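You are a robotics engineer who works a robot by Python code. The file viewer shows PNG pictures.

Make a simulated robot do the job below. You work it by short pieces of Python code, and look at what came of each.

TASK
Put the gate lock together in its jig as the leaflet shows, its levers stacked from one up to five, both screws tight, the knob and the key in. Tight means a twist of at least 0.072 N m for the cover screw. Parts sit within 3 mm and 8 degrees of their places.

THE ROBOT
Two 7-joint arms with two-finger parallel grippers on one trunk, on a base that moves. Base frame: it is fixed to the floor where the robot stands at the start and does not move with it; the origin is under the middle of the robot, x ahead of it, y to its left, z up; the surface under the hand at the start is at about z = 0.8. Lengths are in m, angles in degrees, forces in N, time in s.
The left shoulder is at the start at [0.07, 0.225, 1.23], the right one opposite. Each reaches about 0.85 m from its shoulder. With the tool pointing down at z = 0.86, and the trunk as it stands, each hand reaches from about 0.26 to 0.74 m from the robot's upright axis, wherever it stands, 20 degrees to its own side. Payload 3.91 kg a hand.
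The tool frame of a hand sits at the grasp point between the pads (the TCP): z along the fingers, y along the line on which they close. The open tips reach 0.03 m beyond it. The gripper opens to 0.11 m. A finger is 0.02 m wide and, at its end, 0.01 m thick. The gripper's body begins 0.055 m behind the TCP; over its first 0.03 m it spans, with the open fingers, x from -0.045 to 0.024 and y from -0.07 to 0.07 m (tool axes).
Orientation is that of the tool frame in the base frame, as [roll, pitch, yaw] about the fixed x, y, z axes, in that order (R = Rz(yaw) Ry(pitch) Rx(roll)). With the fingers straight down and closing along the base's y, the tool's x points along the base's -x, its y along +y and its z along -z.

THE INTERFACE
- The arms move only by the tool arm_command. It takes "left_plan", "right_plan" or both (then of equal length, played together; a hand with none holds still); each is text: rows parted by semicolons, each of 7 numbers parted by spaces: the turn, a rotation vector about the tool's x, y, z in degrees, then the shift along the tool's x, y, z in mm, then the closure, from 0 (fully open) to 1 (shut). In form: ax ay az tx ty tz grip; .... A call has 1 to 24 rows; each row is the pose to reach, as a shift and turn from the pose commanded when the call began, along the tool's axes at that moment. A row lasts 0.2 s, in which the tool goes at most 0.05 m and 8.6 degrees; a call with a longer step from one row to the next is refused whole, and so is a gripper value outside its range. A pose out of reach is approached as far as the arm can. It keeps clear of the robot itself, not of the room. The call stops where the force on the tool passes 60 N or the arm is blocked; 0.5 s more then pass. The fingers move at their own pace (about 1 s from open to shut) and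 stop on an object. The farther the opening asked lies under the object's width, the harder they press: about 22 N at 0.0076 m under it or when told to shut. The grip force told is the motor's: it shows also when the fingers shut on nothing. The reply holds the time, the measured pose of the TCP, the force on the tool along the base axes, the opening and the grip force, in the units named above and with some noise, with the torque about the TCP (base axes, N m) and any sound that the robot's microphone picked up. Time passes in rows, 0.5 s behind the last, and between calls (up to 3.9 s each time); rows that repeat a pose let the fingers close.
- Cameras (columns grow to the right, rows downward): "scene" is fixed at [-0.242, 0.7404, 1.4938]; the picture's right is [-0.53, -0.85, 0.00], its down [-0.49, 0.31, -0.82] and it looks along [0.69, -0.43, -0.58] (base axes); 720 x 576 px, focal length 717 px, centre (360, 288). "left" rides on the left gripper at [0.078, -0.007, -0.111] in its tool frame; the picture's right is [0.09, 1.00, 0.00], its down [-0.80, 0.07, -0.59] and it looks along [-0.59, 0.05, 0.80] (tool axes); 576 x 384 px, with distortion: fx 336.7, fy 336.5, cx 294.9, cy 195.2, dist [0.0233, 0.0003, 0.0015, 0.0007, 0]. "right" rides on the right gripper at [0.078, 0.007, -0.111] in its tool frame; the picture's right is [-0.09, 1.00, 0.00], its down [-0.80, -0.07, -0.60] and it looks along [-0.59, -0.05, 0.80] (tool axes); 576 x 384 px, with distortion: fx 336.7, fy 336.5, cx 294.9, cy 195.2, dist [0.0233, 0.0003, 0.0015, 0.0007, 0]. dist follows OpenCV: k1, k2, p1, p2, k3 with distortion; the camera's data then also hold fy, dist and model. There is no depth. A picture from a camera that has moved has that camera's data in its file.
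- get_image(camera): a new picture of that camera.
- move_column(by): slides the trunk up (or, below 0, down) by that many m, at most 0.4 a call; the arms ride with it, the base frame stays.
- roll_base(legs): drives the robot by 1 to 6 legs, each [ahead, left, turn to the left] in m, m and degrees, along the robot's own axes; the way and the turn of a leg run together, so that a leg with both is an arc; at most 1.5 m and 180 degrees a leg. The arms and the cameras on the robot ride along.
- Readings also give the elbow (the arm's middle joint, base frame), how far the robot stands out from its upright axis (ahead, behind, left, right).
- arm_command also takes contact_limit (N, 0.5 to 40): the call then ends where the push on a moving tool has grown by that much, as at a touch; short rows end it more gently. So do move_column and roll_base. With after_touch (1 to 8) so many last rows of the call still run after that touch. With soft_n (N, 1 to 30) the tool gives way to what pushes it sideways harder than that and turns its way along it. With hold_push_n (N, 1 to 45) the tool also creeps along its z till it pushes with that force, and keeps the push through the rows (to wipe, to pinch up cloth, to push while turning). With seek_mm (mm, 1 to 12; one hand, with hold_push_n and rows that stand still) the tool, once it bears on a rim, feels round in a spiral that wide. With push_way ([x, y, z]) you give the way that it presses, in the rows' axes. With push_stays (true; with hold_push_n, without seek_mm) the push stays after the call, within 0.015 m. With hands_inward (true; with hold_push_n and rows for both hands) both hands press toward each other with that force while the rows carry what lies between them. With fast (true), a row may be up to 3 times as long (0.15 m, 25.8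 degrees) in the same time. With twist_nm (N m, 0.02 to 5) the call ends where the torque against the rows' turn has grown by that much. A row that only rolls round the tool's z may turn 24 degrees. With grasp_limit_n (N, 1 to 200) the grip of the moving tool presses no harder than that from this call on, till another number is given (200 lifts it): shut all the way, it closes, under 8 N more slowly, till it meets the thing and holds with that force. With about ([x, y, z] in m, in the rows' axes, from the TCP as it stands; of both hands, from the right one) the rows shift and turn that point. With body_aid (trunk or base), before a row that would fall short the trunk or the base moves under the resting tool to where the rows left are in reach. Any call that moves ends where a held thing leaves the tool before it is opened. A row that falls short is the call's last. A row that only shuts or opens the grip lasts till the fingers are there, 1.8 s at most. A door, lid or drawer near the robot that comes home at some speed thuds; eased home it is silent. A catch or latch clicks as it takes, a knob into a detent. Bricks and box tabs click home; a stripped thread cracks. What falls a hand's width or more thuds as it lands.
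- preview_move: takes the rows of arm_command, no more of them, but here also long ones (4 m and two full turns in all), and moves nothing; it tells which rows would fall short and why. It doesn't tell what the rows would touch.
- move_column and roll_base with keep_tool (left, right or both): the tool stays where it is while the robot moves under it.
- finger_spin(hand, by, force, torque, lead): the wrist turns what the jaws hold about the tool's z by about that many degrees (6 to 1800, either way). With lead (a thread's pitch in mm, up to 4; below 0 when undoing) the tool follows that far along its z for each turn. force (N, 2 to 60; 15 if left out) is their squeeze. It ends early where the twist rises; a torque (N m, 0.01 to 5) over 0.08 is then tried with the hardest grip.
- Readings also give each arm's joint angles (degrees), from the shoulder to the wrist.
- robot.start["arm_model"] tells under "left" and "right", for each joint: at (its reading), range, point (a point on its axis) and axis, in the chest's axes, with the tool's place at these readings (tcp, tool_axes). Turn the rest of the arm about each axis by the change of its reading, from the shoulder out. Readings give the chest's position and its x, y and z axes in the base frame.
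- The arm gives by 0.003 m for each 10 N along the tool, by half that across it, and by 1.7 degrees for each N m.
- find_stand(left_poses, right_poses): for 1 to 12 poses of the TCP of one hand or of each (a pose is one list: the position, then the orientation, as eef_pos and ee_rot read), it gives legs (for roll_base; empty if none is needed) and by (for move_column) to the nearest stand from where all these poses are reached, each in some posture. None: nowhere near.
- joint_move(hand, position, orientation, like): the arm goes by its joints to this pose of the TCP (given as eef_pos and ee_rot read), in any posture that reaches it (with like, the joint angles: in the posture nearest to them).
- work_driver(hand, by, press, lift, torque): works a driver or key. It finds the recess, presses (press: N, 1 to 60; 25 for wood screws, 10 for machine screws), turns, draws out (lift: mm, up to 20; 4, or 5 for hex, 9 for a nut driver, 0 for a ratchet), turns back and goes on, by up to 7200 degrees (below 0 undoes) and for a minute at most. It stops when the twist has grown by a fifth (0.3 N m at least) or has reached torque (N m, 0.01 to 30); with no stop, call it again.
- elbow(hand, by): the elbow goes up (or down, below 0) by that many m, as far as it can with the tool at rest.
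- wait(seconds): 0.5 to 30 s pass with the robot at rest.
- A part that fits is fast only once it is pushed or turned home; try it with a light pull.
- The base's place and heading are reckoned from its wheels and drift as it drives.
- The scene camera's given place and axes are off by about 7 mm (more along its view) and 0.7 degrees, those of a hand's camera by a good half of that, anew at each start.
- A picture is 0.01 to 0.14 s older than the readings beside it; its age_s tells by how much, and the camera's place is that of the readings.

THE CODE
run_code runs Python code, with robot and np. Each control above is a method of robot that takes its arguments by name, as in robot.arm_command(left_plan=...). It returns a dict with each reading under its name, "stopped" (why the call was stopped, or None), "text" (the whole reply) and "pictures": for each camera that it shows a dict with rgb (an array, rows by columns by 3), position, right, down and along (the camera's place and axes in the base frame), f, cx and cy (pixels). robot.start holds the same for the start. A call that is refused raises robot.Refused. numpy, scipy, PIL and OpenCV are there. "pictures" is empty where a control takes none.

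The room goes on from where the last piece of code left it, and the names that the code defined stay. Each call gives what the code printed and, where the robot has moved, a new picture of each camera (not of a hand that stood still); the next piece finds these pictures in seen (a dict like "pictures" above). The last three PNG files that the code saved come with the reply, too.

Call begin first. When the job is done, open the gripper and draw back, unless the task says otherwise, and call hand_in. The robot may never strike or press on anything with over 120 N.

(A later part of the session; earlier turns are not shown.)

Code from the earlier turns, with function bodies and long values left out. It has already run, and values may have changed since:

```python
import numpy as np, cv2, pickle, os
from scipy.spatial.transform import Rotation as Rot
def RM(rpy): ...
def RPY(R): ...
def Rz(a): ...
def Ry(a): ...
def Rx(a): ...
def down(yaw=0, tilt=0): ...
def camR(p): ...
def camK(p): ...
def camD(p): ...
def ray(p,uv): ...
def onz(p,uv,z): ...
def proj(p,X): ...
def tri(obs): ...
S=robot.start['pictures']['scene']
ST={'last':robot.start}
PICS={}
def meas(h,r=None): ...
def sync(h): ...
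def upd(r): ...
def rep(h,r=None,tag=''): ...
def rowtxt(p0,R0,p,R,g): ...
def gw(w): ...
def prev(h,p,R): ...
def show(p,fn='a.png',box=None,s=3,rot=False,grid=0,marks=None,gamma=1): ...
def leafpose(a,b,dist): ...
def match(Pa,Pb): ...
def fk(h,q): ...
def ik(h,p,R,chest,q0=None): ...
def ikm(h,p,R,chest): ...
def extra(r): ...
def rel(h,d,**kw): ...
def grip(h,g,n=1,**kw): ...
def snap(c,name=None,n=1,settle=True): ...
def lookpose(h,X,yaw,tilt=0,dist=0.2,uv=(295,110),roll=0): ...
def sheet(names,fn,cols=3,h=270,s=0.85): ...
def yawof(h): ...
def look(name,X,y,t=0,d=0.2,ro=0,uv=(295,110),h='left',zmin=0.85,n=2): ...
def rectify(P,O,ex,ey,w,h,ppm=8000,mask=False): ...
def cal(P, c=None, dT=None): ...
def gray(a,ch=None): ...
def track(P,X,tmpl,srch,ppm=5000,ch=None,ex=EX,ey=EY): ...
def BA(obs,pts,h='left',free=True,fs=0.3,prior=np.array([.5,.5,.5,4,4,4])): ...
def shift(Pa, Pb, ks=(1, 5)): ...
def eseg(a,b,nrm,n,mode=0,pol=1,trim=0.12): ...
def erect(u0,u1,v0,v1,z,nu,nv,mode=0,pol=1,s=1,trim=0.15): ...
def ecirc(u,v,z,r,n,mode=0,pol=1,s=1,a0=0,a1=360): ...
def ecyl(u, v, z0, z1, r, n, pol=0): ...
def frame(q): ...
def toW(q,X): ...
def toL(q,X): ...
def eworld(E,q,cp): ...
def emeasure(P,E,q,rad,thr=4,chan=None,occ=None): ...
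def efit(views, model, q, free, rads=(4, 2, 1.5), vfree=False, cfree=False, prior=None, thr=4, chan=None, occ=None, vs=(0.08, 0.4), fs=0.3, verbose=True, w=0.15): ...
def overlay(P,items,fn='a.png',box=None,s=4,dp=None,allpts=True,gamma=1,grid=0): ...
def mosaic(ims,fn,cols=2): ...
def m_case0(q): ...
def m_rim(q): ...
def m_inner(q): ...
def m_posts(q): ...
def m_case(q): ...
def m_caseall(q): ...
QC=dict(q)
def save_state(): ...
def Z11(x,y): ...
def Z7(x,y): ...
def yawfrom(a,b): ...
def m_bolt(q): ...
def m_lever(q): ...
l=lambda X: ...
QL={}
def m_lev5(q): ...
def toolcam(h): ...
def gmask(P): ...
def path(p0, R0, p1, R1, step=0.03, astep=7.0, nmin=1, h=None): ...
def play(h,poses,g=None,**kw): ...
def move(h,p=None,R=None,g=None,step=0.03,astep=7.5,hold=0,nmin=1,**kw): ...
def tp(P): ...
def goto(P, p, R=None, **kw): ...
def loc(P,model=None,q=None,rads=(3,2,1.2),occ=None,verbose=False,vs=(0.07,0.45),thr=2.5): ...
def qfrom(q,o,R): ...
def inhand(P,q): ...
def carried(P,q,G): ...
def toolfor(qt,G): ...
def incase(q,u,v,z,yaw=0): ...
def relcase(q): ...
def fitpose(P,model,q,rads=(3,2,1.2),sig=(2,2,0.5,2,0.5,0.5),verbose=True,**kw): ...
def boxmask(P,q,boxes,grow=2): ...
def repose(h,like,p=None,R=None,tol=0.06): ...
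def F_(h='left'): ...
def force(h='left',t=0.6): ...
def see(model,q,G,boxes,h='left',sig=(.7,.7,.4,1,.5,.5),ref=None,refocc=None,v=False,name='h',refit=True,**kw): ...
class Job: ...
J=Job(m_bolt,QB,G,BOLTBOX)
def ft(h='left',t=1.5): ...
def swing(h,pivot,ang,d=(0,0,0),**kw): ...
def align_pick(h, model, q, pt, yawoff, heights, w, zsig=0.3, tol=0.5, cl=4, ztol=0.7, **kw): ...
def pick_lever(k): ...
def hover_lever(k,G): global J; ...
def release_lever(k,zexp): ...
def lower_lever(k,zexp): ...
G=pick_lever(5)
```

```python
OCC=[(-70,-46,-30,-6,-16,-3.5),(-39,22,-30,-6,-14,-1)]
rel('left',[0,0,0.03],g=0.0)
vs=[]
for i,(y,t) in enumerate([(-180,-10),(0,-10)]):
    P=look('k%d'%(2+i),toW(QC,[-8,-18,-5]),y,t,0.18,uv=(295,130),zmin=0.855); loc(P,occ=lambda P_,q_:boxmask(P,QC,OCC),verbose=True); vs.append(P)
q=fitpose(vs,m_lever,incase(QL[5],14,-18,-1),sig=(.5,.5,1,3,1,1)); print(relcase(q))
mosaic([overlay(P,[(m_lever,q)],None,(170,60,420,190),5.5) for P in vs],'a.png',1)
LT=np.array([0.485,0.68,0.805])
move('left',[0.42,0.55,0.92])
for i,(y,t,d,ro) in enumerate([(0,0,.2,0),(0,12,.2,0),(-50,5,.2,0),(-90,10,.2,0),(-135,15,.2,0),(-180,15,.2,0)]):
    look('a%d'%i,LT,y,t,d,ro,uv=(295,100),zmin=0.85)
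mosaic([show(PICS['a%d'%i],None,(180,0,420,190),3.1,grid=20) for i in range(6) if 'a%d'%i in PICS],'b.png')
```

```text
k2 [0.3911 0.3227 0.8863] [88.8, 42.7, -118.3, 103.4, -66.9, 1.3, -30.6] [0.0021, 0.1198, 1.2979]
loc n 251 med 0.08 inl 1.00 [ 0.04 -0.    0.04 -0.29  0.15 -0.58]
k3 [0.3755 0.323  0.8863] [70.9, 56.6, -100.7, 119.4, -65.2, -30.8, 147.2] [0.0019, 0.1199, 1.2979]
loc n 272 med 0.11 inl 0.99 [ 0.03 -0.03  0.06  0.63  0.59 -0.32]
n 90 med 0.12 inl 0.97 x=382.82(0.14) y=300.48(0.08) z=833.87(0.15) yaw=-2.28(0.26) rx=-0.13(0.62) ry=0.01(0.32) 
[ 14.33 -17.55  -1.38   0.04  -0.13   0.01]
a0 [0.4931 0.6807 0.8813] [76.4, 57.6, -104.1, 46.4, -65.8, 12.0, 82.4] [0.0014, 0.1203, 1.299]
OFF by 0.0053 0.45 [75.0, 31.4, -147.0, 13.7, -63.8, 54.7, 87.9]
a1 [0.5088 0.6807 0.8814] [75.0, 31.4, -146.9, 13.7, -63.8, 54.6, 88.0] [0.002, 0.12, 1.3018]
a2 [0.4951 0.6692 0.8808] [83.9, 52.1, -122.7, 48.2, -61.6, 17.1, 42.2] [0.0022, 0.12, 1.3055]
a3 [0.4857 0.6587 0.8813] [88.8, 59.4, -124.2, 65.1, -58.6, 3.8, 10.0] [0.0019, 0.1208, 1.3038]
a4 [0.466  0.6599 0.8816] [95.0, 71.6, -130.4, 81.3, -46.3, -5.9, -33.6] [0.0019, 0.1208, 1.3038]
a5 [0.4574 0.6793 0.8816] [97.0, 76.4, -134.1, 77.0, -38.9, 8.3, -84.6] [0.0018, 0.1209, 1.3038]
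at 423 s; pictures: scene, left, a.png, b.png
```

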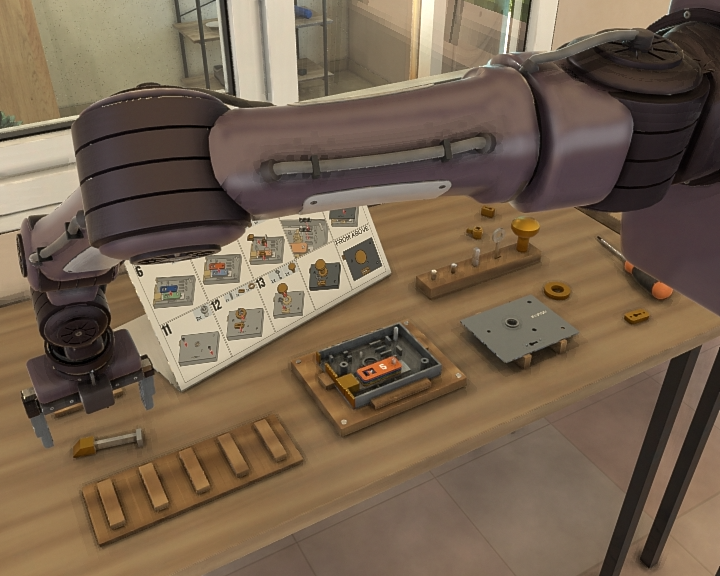

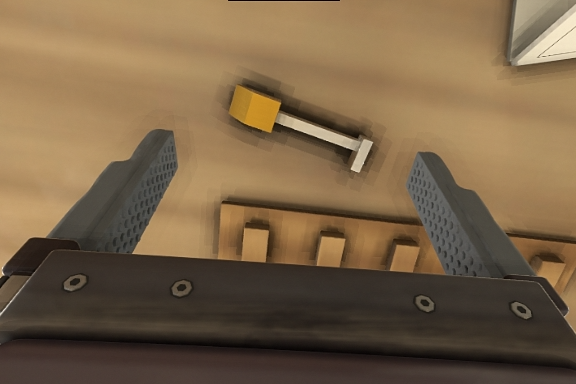

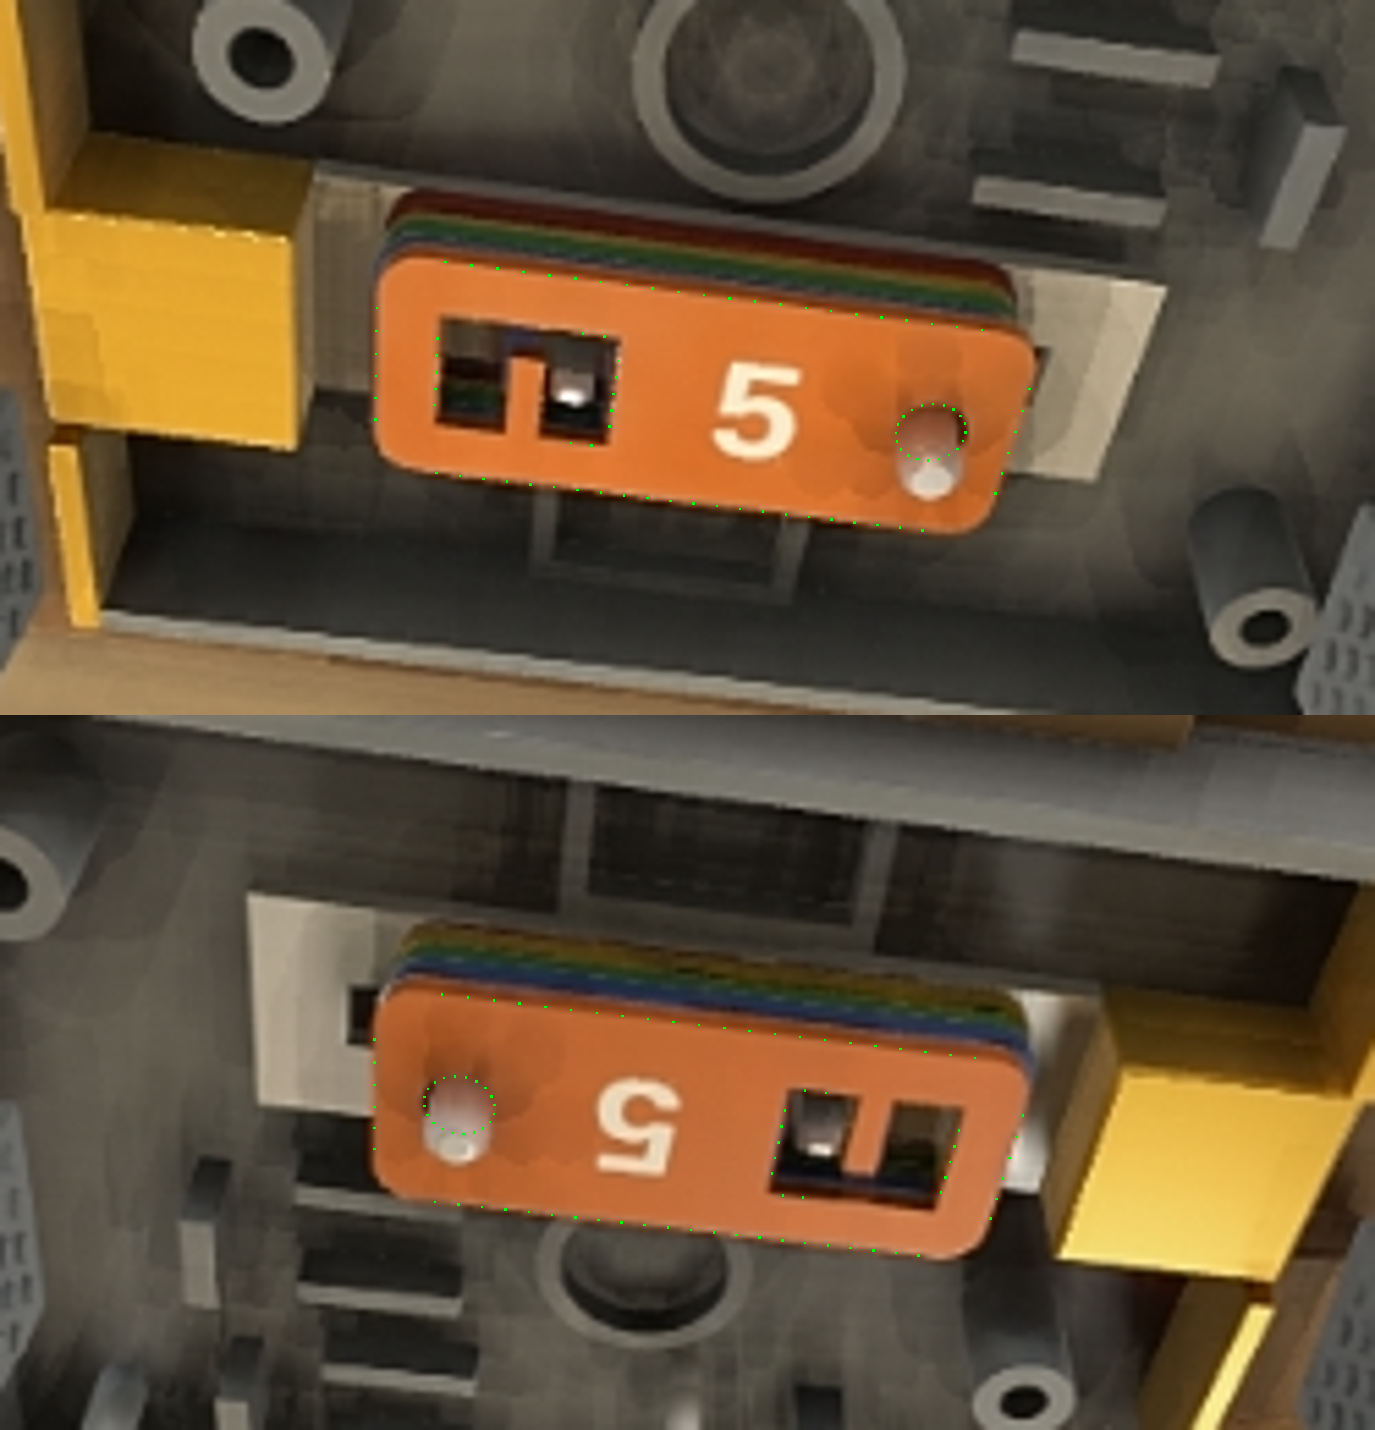

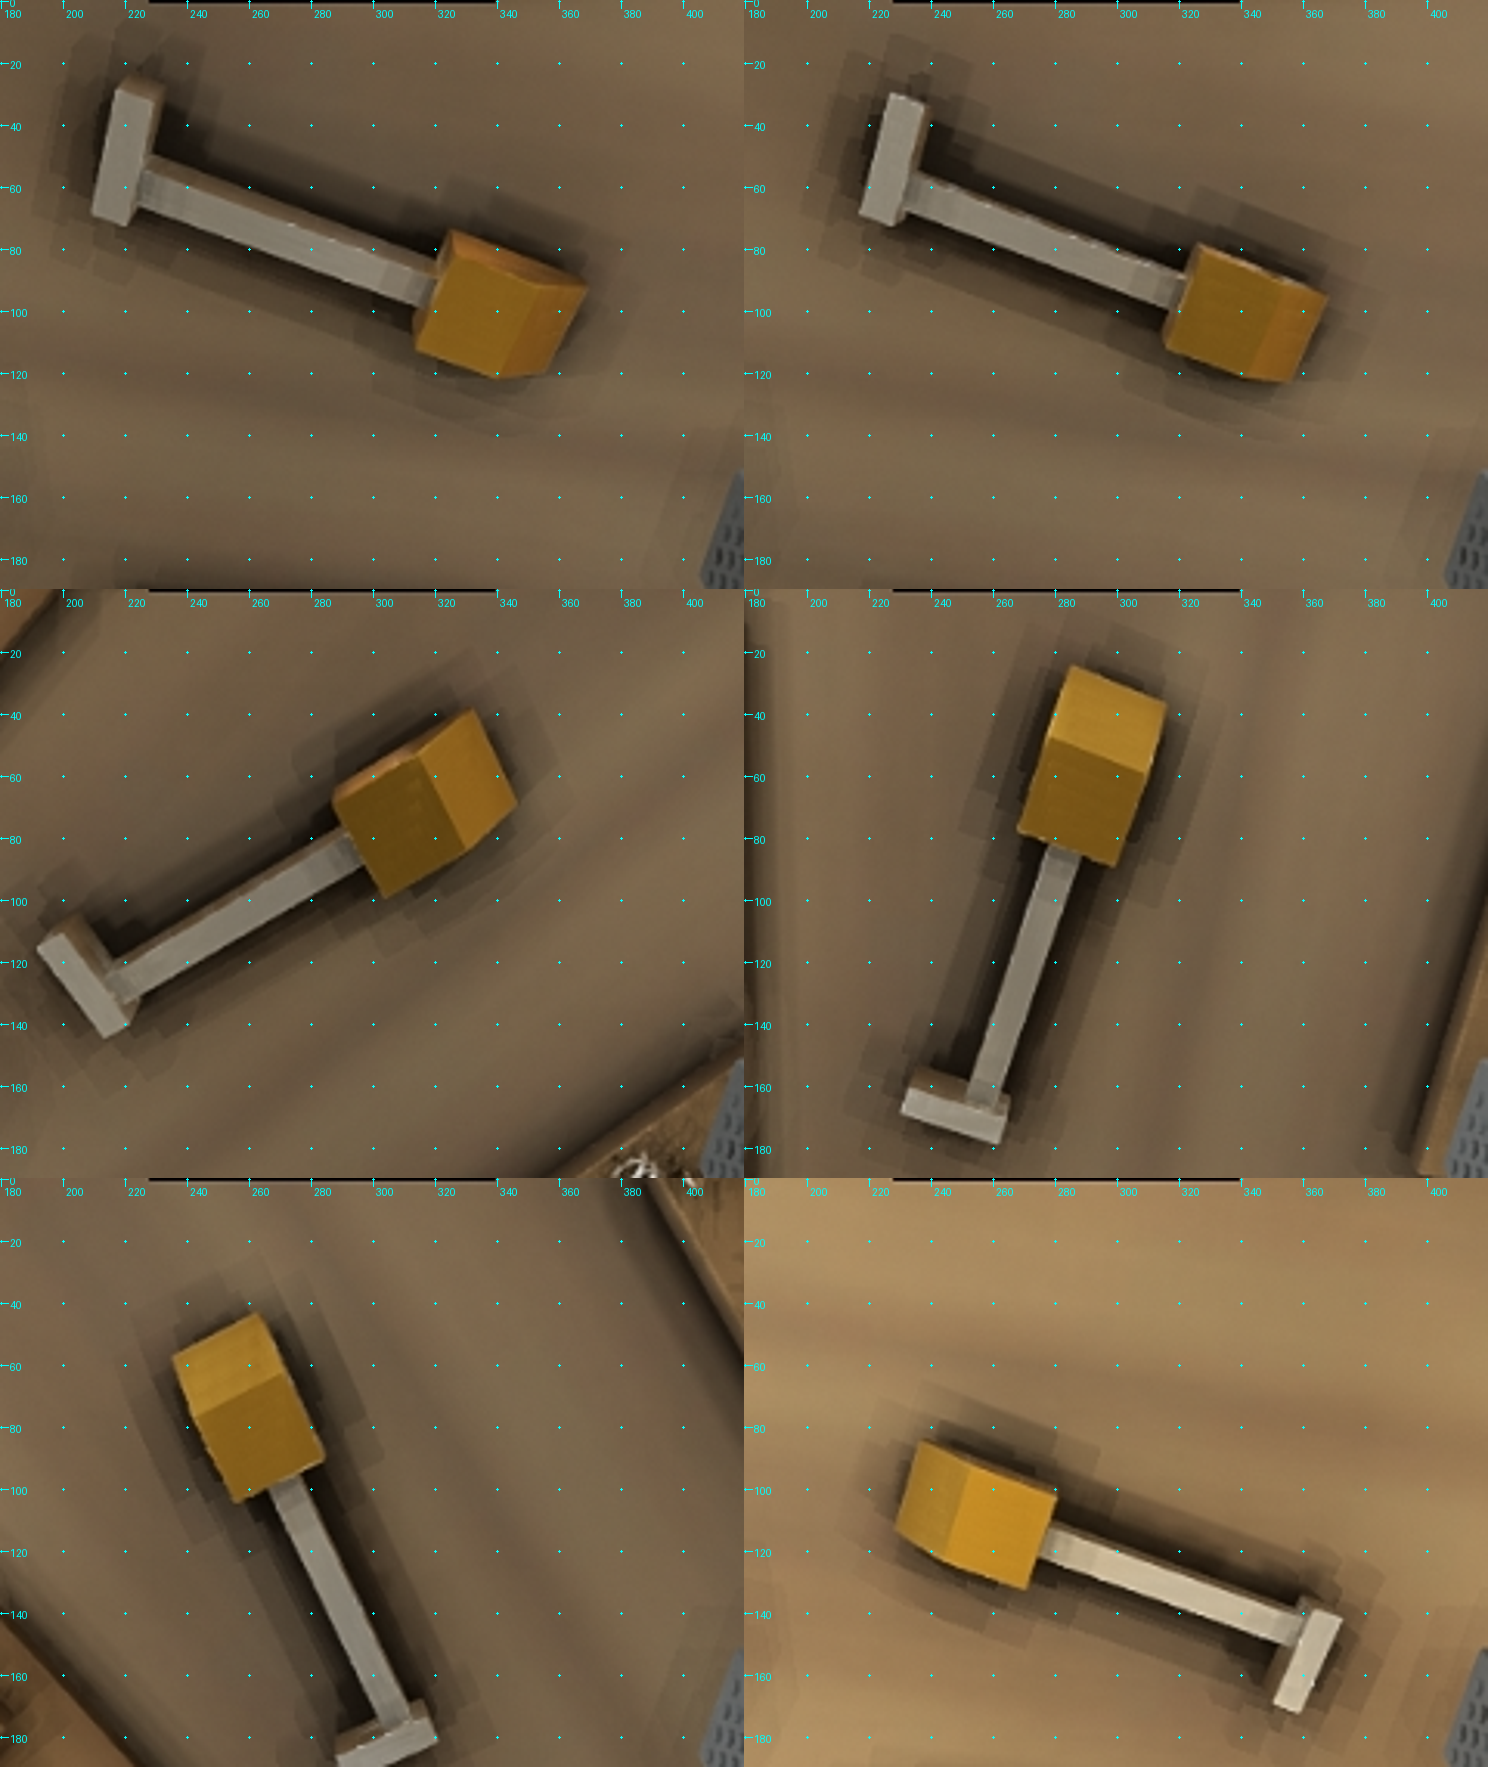

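```python
move('left',[0.42,0.62,0.95],down(-150))
move('left',[0.30,0.62,1.0],down(-110,-25)); P=snap('left','side0',1); print(ST['last']['left_joint angles'])
move('left',[0.26,0.62,1.0],down(-110,-40)); P=snap('left','side1',1); print(ST['last']['left_joint angles'])
mosaic([show(PICS['side0'],None,(0,0,576,280),2.5,grid=40),show(PICS['side1'],None,(0,0,576,280),2.5,grid=40)],'a.png',1)
print(onz(S,(649,565),0), onz(S,(300,535),0.8),onz(S,(700,340),0.8))
```

```text
NOTE ['left hand out of reach, approached as far as the arm can: row 6 (row 6: joint 3, 5 at its end (1 is at the shoulder); short by 0.012 m and 4.0 degrees)']
OFF by 0.0449 16.2 [118.0, 86.4, -133.1, 87.6, -84.0, 16.3, -34.4]
[117.9, 86.4, -133.0, 87.6, -84.0, 16.3, -34.4]
NOTE ['left hand out of reach, approached as far as the arm can: row 1 (row 1: joint 3, 5 at its end (1 is at the shoulder); short by 0.01 m and 3.0 degrees)']
OFF by 0.0764 24.04 [117.9, 86.2, -134.7, 86.2, -83.9, 19.1, -34.7]
[118.0, 86.3, -134.6, 86.2, -83.9, 19.0, -34.7]
[ 0.2422 -0.3529  0.    ] [0.2156 0.5355 0.8   ] [ 0.1999 -0.1406  0.8   ]
at 428 s; pictures: scene, left, a.png
```

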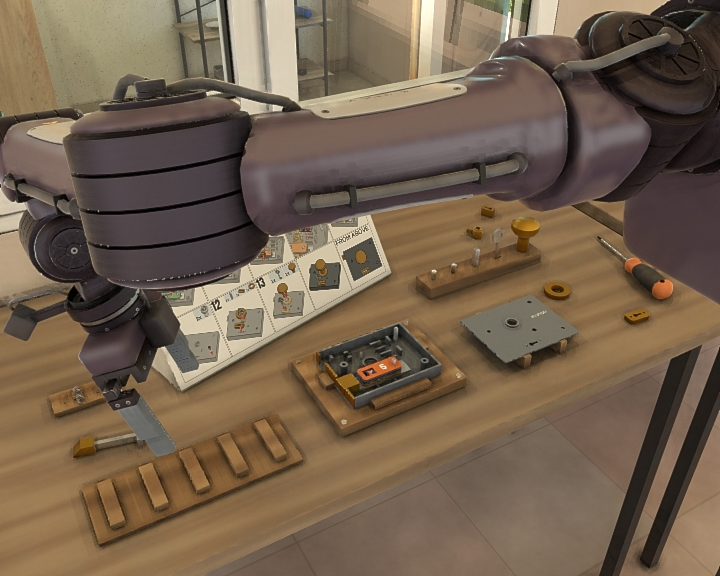

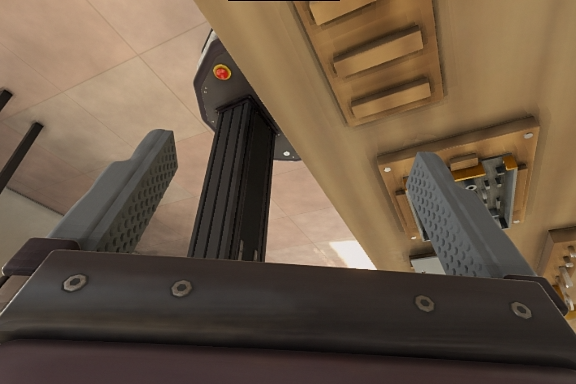

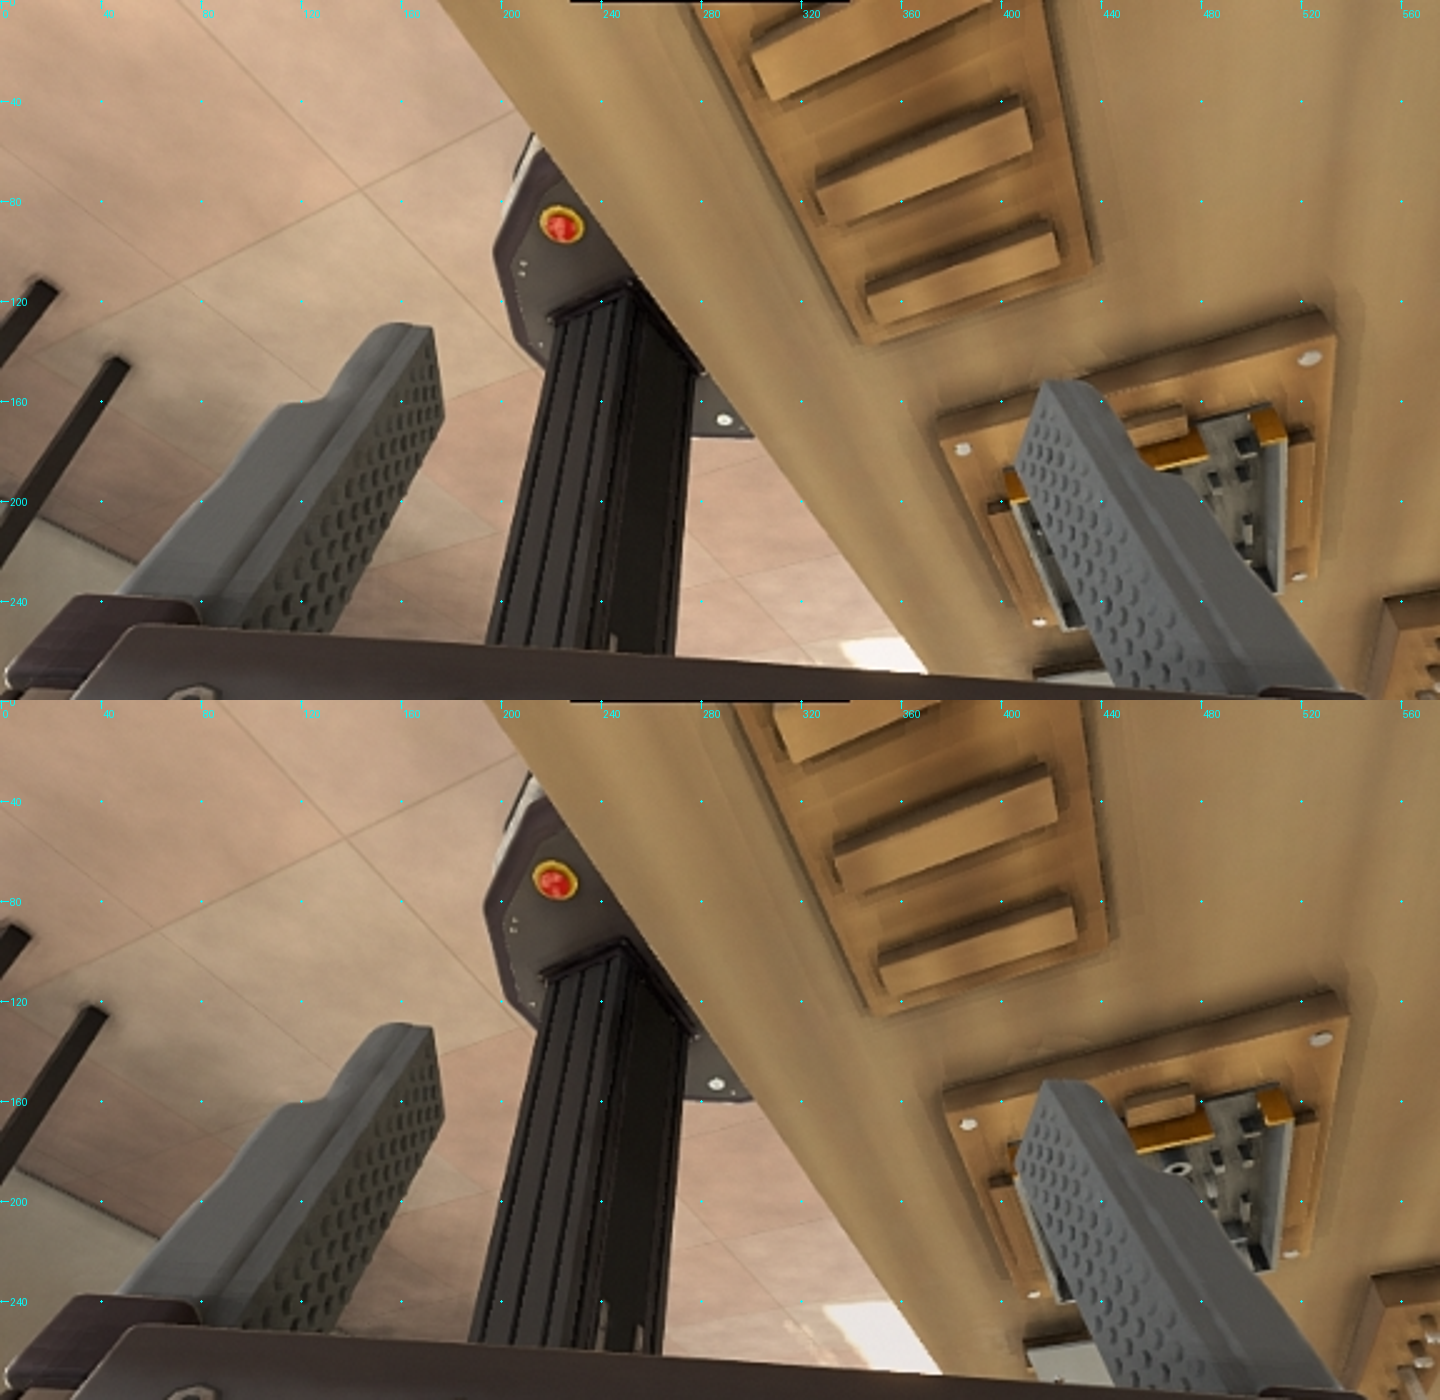

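```python
move('left',[0.36,0.60,1.0],down(-90)); print(ST['last']['left_joint angles'])
P=cal(PICS['side0'])
def ony(p,uv,y):
    d=ray(p,uv); return p['position']+d*(y-p['position'][1])/d[1]
print([ony(P,uv,0.19) for uv in ((252,115),(243,255),(221,127),(194,257))], [ony(P,uv,0.05) for uv in ((277,152),(269,260))], onz(P,(300,170),0.8),onz(P,(200,30),.8))
print('chest corner',[ony(S,(627,238),y) for y in (0.2,0.24,0.27)])
T=[('case',[0.41,0.32,0.85],0),('case',[0.41,0.32,0.85],90),('caseH',[0.41,0.36,1.0],90),('case',[0.36,0.26,0.87],90),('block',[0.68,-0.13,0.84],90),('block',[0.68,-0.13,0.9],0),('foll',[0.63,-0.05,0.84],0),('esc',[0.29,-0.11,0.83],90),('drv',[0.35,-0.2,0.83],0),('cover',[0.36,0.09,0.85],90),('scr',[0.54,0.11,0.85],0)]
for ch in ([0.07,0.22,1.26],[0.07,0.28,1.24]):
    print(ch)
    for n,p,y in T:
        q,e,el=ik('right',np.array(p),down(y),np.array(ch),[70,40,-90,90,-60,0,120-y]); print(n,np.round(q),round(e,1),el)
    for n,p,y in [('case',[0.41,0.32,0.85],-90),('caseH',[0.41,0.32,1.02],-90),('spr',[0.57,0.69,0.84],-90)]:
        q,e,el=ik('left',np.array(p),down(y),np.array(ch),[70,40,-90,90,-60,0,120+y]); print('L',n,np.round(q),round(e,1),el)
```

```text
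[119.0, 92.6, -127.7, 104.7, -81.7, -3.7, 12.0]
[array([-0.0677,  0.19  ,  0.2514]), array([-0.0318,  0.19  ,  0.7329]), array([-0.19  ,  0.19  ,  0.2428]), array([-0.1795,  0.19  ,  0.7057])] [array([-0.06  ,  0.05  ,  0.2913]), array([-0.058 ,  0.05  ,  0.6783])] [0.2485 0.4499 0.8   ] [0.2573 0.6349 0.8   ]
chest corner [array([0.1313, 0.2   , 1.126 ]), array([0.1037, 0.24  , 1.1532]), array([0.0829, 0.27  , 1.1736])]
[0.07, 0.22, 1.26]
case [ 65.  -3. -92.  82. -84. -23. 172.] 8.5 [0.4097 0.0287 1.134 ]
case [  85.   -9. -114.   87.  -67.   -4.   96.] 0.0 [0.4306 0.0584 1.2275]
caseH [ 114.  -14. -109.   93.  -64.   22.  108.] 0.0 [0.4027 0.0879 1.3689]
case [  88.    1. -113.  108.  -69.   -9.  105.] 0.0 [0.4384 0.0064 1.2401]
block [  81.   27. -114.   36.  -66.   17.   15.] 0.0 [ 0.4094 -0.125   1.2072]
block [  90.   32. -117.   47.  -70.   18.  109.] 0.0 [ 0.4036 -0.1469  1.2494]
foll [  81.   35. -107.   65.  -67.    3.  121.] 0.0 [ 0.3911 -0.1623  1.2152]
esc [  7.  93. -54. 132. -50. -27.  31.] 0.0 [ 0.1506 -0.3058  1.2583]
drv [ 17.  94. -57. 116. -52. -12. 109.] 0.0 [ 0.1476 -0.3058  1.2673]
cover [  84.   37. -118.  125.  -66.  -21.   84.] 0.0 [ 0.3855 -0.1736  1.2264]
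scr [  83.   27. -108.   89.  -68.   -5.  152.] 0.0 [ 0.4128 -0.1225  1.221 ]
L case [  85.   31. -116.  115.  -66.  -15.   82.] 0.0 [0.4043 0.5819 1.2299]
L caseH [ 121.   31. -116.  130.  -66.   14.   96.] 0.0 [0.3701 0.5862 1.389 ]
L spr [  78.   58. -104.   64.  -66.    5.    8.] 0.0 [0.3079 0.6899 1.2202]
[0.07, 0.28, 1.24]
case [ 68.  10. -92.  96. -84. -20. 172.] 14.5 [0.4156 0.0218 1.1274]
case [  88.    3. -113.  100.  -68.   -6.   97.] 0.0 [0.4388 0.0575 1.2233]
caseH [ 119.   -3. -110.  106.  -61.   22.  110.] 0.0 [0.4023 0.0915 1.379 ]
case [  93.   12. -115.  119.  -67.   -9.  105.] 0.0 [0.4356 0.0086 1.2474]
block [  82.   28. -120.   29.  -66.   25.    8.] 0.0 [ 0.4078 -0.0712  1.1941]
block [  92.   33. -121.   40.  -71.   24.  101.] 0.0 [ 0.3998 -0.0942  1.2369]
foll [  85.   41. -109.   65.  -68.    6.  115.] 0.0 [ 0.3755 -0.1282  1.2108]
esc [ 35. 103. -79. 130. -48. -17.  21.] 0.0 [ 0.1148 -0.2423  1.2803]
drv [ 34.  99. -71. 111. -53.  -5. 101.] 0.0 [ 0.127  -0.2445  1.2677]
cover [  85.   54. -116.  131.  -69.  -21.   73.] 0.0 [ 0.3282 -0.1773  1.2145]
scr [  88.   36. -111.   94.  -68.   -4.  148.] 0.0 [ 0.3906 -0.1084  1.2221]
L case [  91.   18. -116.  112.  -65.   -9.   92.] 0.0 [0.43   0.578  1.2356]
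L caseH [ 125.   19. -114.  125.  -62.   21.  104.] 0.0 [0.3807 0.5867 1.3977]
L spr [  84.   58. -108.   76.  -67.    2.   19.] 0.0 [0.3128 0.7485 1.2154]
at 430 s; pictures: scene, left
```

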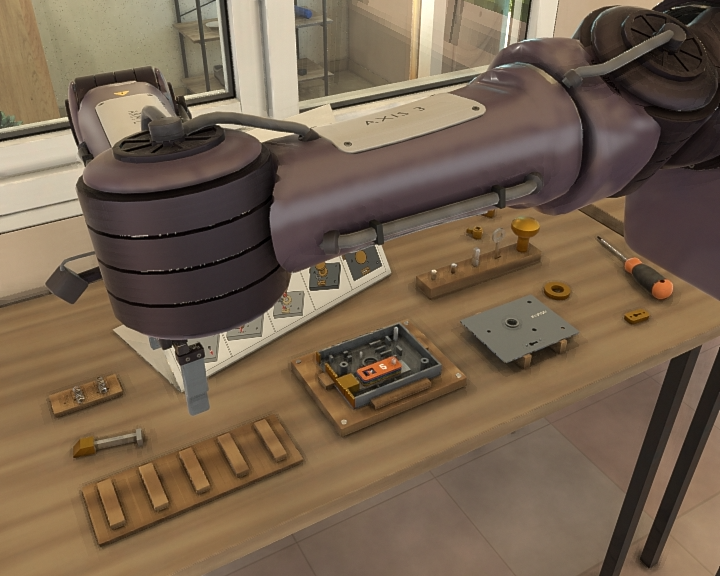

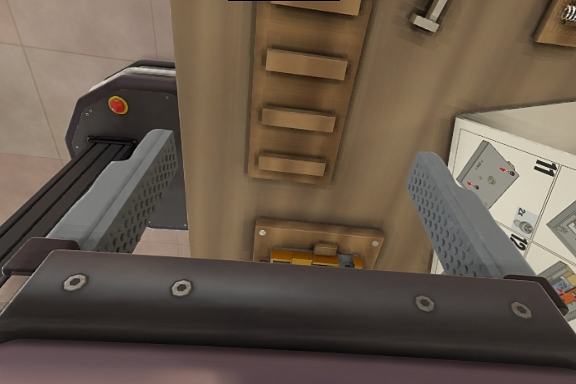

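```python
Z=zp((180,0),3.1)
def ZZ(i): return lambda x,y:Z(x-744*(i%2),y-589*(i//2))
def T_(d): return tri([(cal(PICS['a%d'%i]),ZZ(i)(*uv)) for i,uv in d.items()])
pp=dict(tnr=T_({0:(117,88),2:(38,947),3:(901,1113),5:(1299,1713)}),tfr=T_({0:(92,214),2:(106,1037),3:(999,1144),5:(1342,1618)}),
 hfr=T_({0:(416,348),2:(384,897),3:(1116,866),5:(1056,1498)}),hnr=T_({0:(444,262),2:(336,806),3:(1018,830),5:(1026,1589)}),
 hfm=T_({0:(499,378),2:(468,846),3:(1146,774),5:(971,1466)}),tipn=T_({0:(587,287),2:(474,710),3:(1071,665),5:(895,1528)}),tipf=T_({0:(545,372),2:(517,803),3:(1166,704),5:(921,1440)}),
 sh=T_({0:(290,240),2:(236,909),3:(1021,975),5:(1172,1587)}))
o=(pp['hfr'][0]+pp['hnr'][0])/2; qa=dict(x=o[0]*1000,y=o[1]*1000,z=800,yaw=yawfrom(pp['tipf'][0],pp['hfr'][0]))
for k,(X,res) in pp.items(): print(k,toL(qa,X).round(1),np.abs(res).max())
print(qa)
```

```text
tnr [ 58.  -14.4  12.1] 0.5
tfr [58.1  5.6 11.6] 0.4
hfr [-0.1  8.5 12.8] 0.8
hnr [ 0.1 -8.5 13.7] 2.7
hfm [-16.2   8.4  12.7] 0.3
tipn [-27.   -8.6   2. ] 1.0
tipf [-26.9   8.5   2.2] 0.6
sh [25.8 -0.6  5.9] 1.3
{'x': np.float64(477.0750399550287), 'y': np.float64(692.495126656435), 'z': 800, 'yaw': np.float64(-14.503447541376584)}
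at 430 s; pictures: none, as the robot has not moved
```

```python
lib13=r'''
def m_latch(q):
    w=q['hw']; hz=q['hz']; m=q['hm']
    o=[eseg((m,-w,hz),(0,-w,hz),(0,-1,0),6,0,0),eseg((m,w,hz),(0,w,hz),(0,1,0),6,0,0),eseg((0,-w,hz),(0,w,hz),(1,0,0),6,0,0),
       eseg((q['h0'],-w,q['tz']),(q['h0'],w,q['tz']),(-1,0,0),6,0,0),
       eseg((q['h0'],-w,q['tz']),(m,-w,hz),(0,-1,0),4,0,0,.2),eseg((q['h0'],w,q['tz']),(m,w,hz),(0,1,0),4,0,0,.2),
       erect(6,q['t0']-6,-q['sw'],q['sw'],q['sz'],16,0,0,1,1,.02),erect(q['t0'],q['t1'],q['tv0'],q['tv1'],q['cz'],2,7,0,1,1,.25)]
    return np.vstack(o)
'''
open('lib13.py','w').write(lib13); exec(lib13)
qa.update(hw=8.5,hz=13,hm=-16.2,h0=-27,tz=2,sw=3,sz=6.5,t0=52,t1=58,tv0=-14.4,tv1=5.6,cz=12)
av=[PICS['a%d'%i] for i in range(6)]
F=efit(av,m_latch,qa,[k for k in qa if k!='z'],(3,2,1.5),True,thr=3); QA=F['q']
for P,dp in zip(av,F['dps']): P['dp']=dp
mosaic([overlay(P,[(m_latch,QA)],None,None,3) for P in av],'a.png',3)
save_state()
move('left',[0.36,0.55,1.05],down(-90))
r=upd(robot.roll_base(legs=[[0.09,0.14,0]])); print(r['text'])
```

```text
n 298 med 0.07 inl 0.98 x=476.63(0.21) y=692.19(0.24) yaw=-14.71(0.10) hw=9.07(0.11) hz=12.84(1.10) hm=-15.80(0.78) h0=-27.25(0.20) tz=1.41(1.23) sw=3.10(0.07) sz=8.59(1.11) t0=51.78(20.00) t1=58.61(0.41) tv0=-14.15(0.26) tv1=6.21(0.26) cz=11.03(1.20) 
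clock: 436.0
left_eef_pos: [0.4492, 0.6895, 1.0496]
left_ee_rot: [-179.7, -0.2, 90.2]
left_wrist_force: [0.1, 0.7, -1.4]
left_torque: [-0.03, -0.03, -0.03]
left_grip_width: 0.1101
left_grip_force: 0.0
left_joint angles: [-5.8, 109.6, -7.8, 117.0, -69.2, 11.2, 28.9]
left_elbow: [0.1902, 0.7662, 1.4104]
right_eef_pos: [0.4321, -0.0393, 1.2622]
right_ee_rot: [180.0, -0.1, -179.9]
right_wrist_force: [-0.1, 0.3, 0.4]
right_torque: [0.02, -0.03, 0.0]
right_grip_width: 0.11
right_grip_force: 0.1
right_joint angles: [3.2, 131.5, 23.9, 126.7, -80.4, 47.9, 139.0]
right_elbow: [0.1692, -0.1817, 1.5211]
trunk travel left (down, up): [-0.809, 0.131]
robot x, y, heading: [0.0927, 0.2627, 0.1]
stands out: [0.429, 0.265, 0.583, 0.524]
chest position: [0.0916, 0.2613, 1.3147]
chest axes: [[1.0, -0.0001, -0.0009], [0.0001, 1.0, 0.0001], [0.0009, -0.0001, 1.0]]
at 436 s; pictures: scene, right, left, a.png
```

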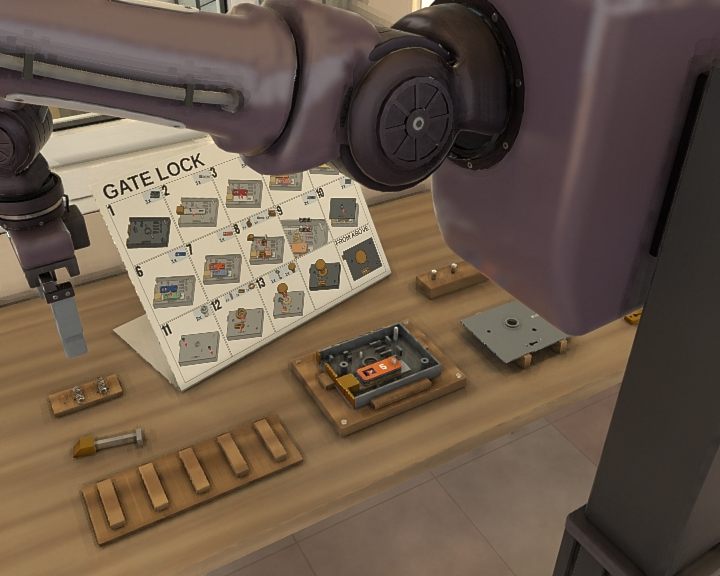

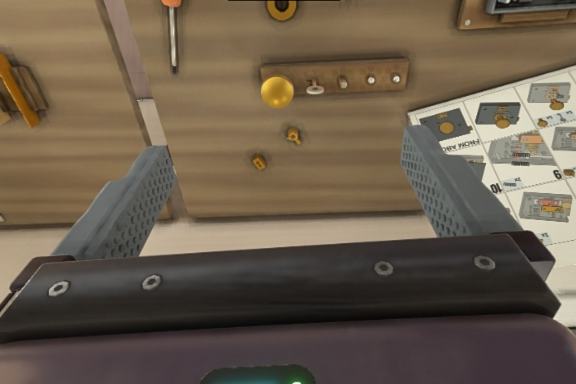

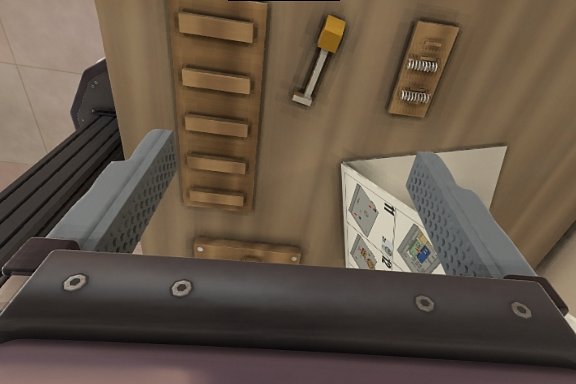

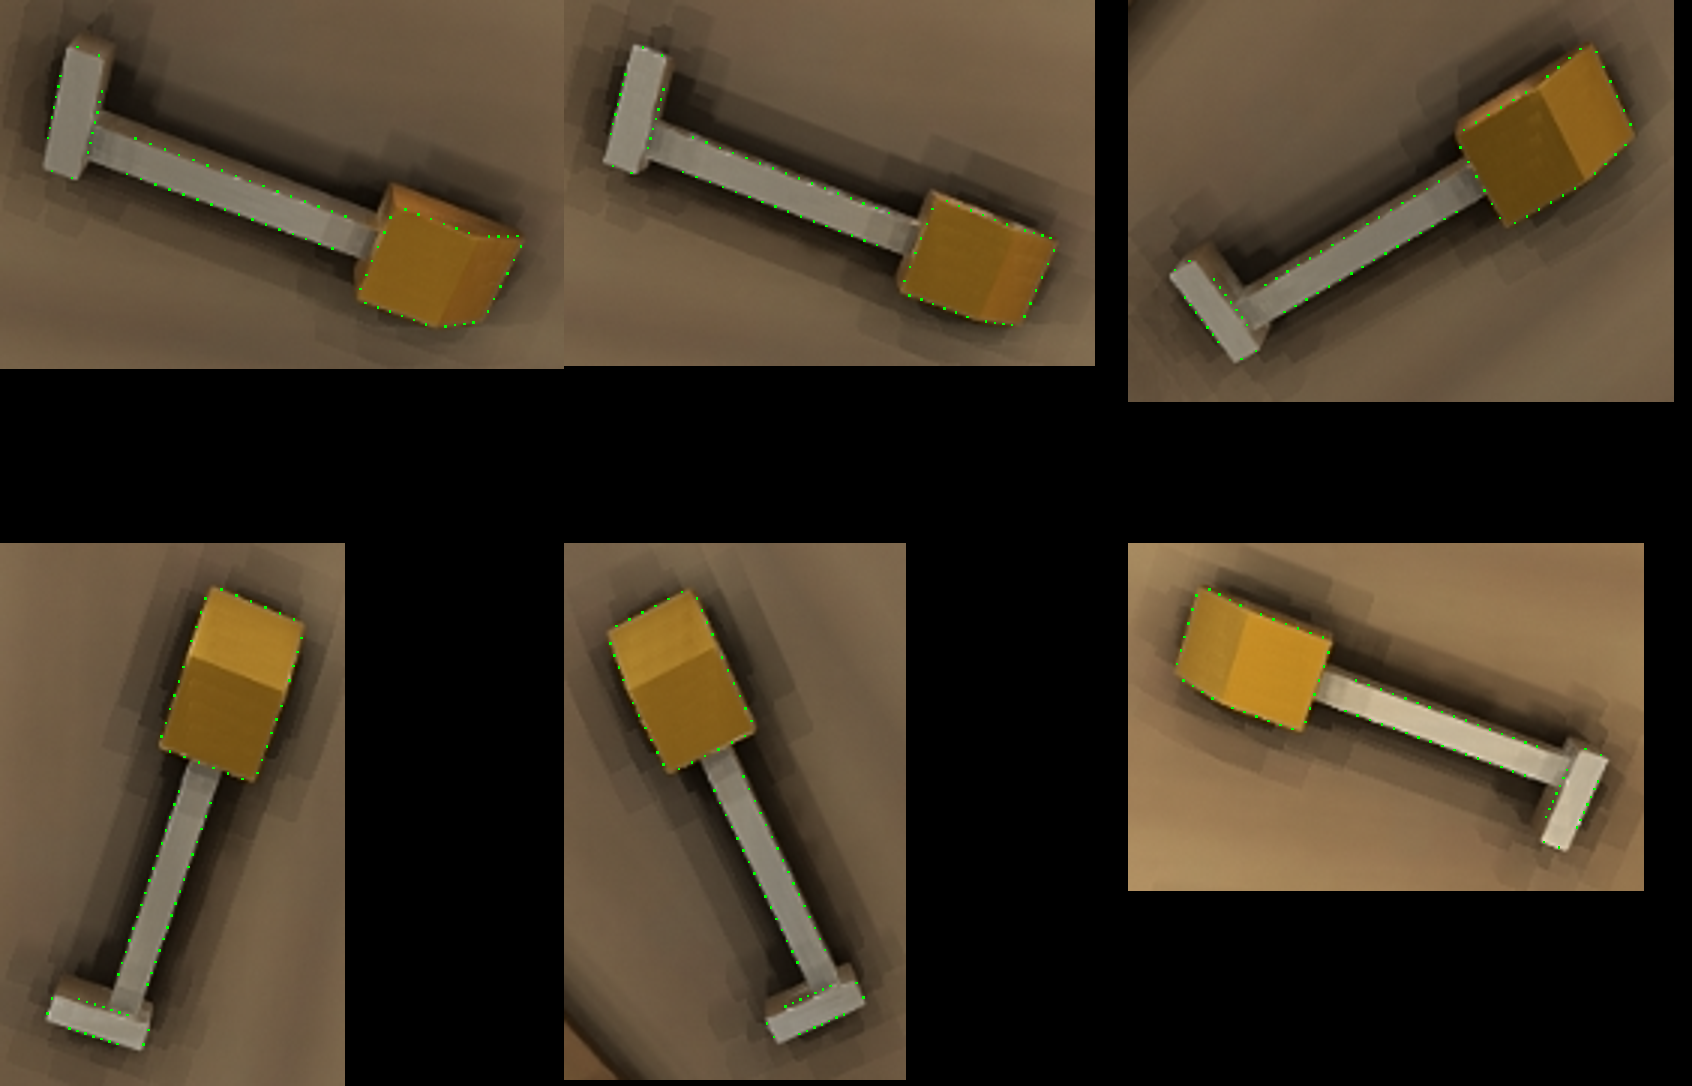

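```python
def branch(h,like,tol=0.1,drop=0.04):
    r=ST['last']; ch=np.array(r['chest position']); q0=np.array(r[h+'_joint angles']); pt,R=meas(h)
    like=list(like); like[6]=q0[6]
    q1,e,el=ik(h,pt,R,ch,like); ps=np.array([fk(h,q0+(q1-q0)*t)[0]+ch for t in np.linspace(0,1,11)])
    print(q0,q1.round(),round(e,2),'swing',(ps-pt).min(0),(ps-pt).max(0))
    if e<1 and np.abs(ps-pt).max()<tol and (ps-pt)[:,2].min()>-drop: repose(h,q1)
sync('right'); move('right',[0.44,-0.12,1.12],down(45)); move('right',[0.46,-0.17,1.0],down(90)); print(ST['last']['right_joint angles'],ST['last']['right_elbow'])
r=upd(robot.elbow(hand='right',by=-0.1)); print(r['right_joint angles'],r['right_elbow'])
branch('right',[70,75,-90,105,-70,0,25])
```

```text
[-24.7, 123.3, -8.6, 114.4, -45.4, 13.8, 34.9] [0.2435, -0.215, 1.4554]
[-28.2, 99.5, 12.4, 111.0, -72.2, 2.2, 24.6] [0.2019, -0.2592, 1.3503]
[-28.2  99.5  12.4 111.  -72.2   2.2  24.6] [ 78.  87. -87. 109. -81.  -3.  22.] 0.0 swing [-0.0175 -0.0226 -0.0047] [-0.      0.0001  0.0046]
posture [49.4, 86.7, -58.2, 108.6, -82.5, -4.8, 21.3] [0.1939, -0.2638, 1.302] []
at 445 s; pictures: scene, right
```

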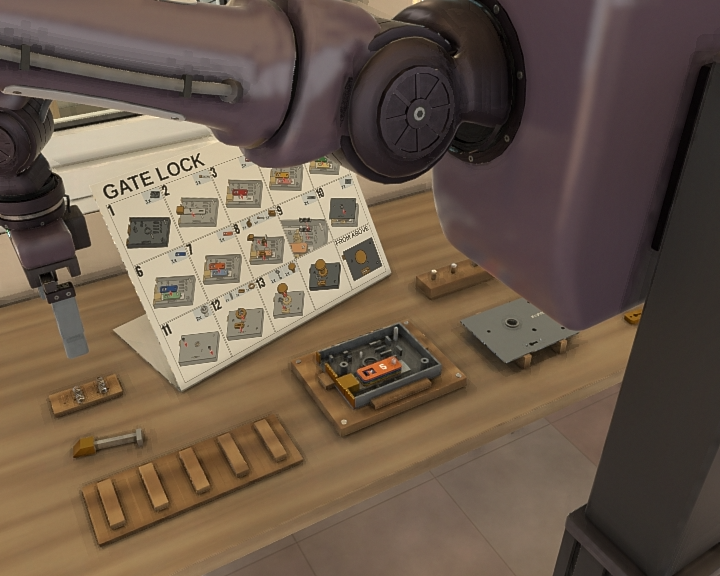

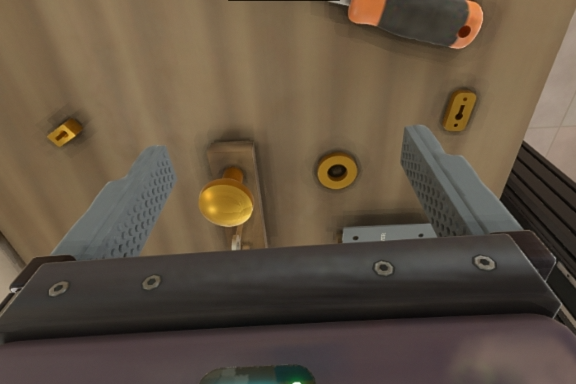

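```python
move('right',[0.42,0.1,0.98],down(90))
CC=np.array([0.40,0.315,0.82]); rn=[]
for i,(y,t,d,ro) in enumerate([(90,0,.21,0),(90,20,.2,0),(90,-12,.2,0),(45,0,.21,0),(20,-8,.2,0),(90,5,.3,12),(135,10,.21,0),(180,0,.21,0),(180,22,.2,0),(180,5,.21,-15),(180,5,.3,0),(225,10,.21,0),(270,0,.21,0),(270,15,.2,15),(315,0,.21,0)]):
    if look('r%d'%i,CC,y,t,d,ro,uv=(295,125),h='right',zmin=0.862) is not None: rn.append('r%d'%i)
offs=np.array([PICS[n]['tool'][1].T@(PICS[n]['position']-PICS[n]['tool'][0]) for n in rn])
Rmr=Rot.from_matrix([PICS[n]['tool'][1].T@camR(PICS[n]) for n in rn]).mean().as_matrix(); print(offs.mean(0),offs.std(0),Rmr.T)
TOFF['right']=(offs.mean(0),Rmr); QTOFF=TOFF
mosaic([overlay(PICS[n],[(m_case,QC)],None,(110,0,470,260),1.04) for n in rn],'a.png',4)
```

```text
r0 [0.3994 0.3061 0.9   ] [83.0, 2.1, -112.0, 102.6, -69.5, -11.6, 99.6] [0.0936, 0.2627, 1.31]
r1 right hand would fall short: row 1 (row 1: the arm would meet the robot's body; short by 0.005 m and 3.0 degrees; the last pose is in reach with the trunk moved by 0.05 m; with body_aid the robot looks for a place from which the rows are in reach)
r2 [0.3997 0.2956 0.8934] [80.6, 14.8, -113.3, 110.2, -56.4, -17.7, 90.7] [0.0935, 0.2625, 1.31]
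r3 [0.3933 0.3092 0.9   ] [80.4, 2.3, -109.9, 102.5, -72.0, -13.7, 144.4] [0.0936, 0.2627, 1.3104]
r4 [0.3862 0.3103 0.8931] [77.0, 2.9, -110.0, 106.4, -72.6, -26.3, 172.7] [0.0935, 0.2618, 1.3087]
r5 [0.3625 0.2828 0.981 ] [106.7, -9.4, -114.1, 122.0, -70.3, -6.1, 128.1] [0.0926, 0.2629, 1.3104]
r6 [0.3959 0.3182 0.9004] [94.3, -14.2, -121.5, 100.7, -66.7, -5.4, 69.1] [0.0919, 0.2622, 1.3055]
r7 [0.4089 0.3144 0.9   ] [94.6, -5.5, -123.2, 101.8, -56.2, -1.9, 15.4] [0.0942, 0.2635, 1.3132]
r8 [0.3778 0.3147 0.8936] [89.8, -15.5, -123.0, 109.7, -71.5, -28.9, 36.4] [0.0927, 0.263, 1.3038]
r9 [0.4021 0.3351 0.9085] [91.5, -20.6, -118.5, 89.0, -76.9, 1.8, 19.8] [0.0927, 0.2631, 1.3034]
r10 [0.4318 0.3111 0.9853] [102.8, 0.5, -111.5, 109.4, -67.3, 0.3, 17.8] [0.0929, 0.2635, 1.3048]
r11 [0.3968 0.3109 0.9004] [97.7, -2.5, -125.8, 112.0, -49.1, -14.5, -25.5] [0.0931, 0.2625, 1.3044]
r12 [0.4006 0.3239 0.9   ] [100.0, -9.3, -125.1, 103.7, -52.2, 1.4, -69.5] [0.0925, 0.2631, 1.2998]
r13 [0.4186 0.3019 0.9088] [98.0, 9.1, -126.9, 104.4, -38.1, 13.5, -87.9] [0.0943, 0.262, 1.2993]
r14 [0.3942 0.3217 0.9   ] [101.3, -10.0, -125.4, 105.0, -51.2, 1.8, -113.0] [0.093, 0.2619, 1.2979]
[ 0.0783  0.0072 -0.1122] [0.0014 0.0015 0.0009] [[-0.0878  0.9961 -0.0005]
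 [-0.8014 -0.0709 -0.594 ]
 [-0.5917 -0.0517  0.8045]]
at 479 s; pictures: scene, right, a.png
```

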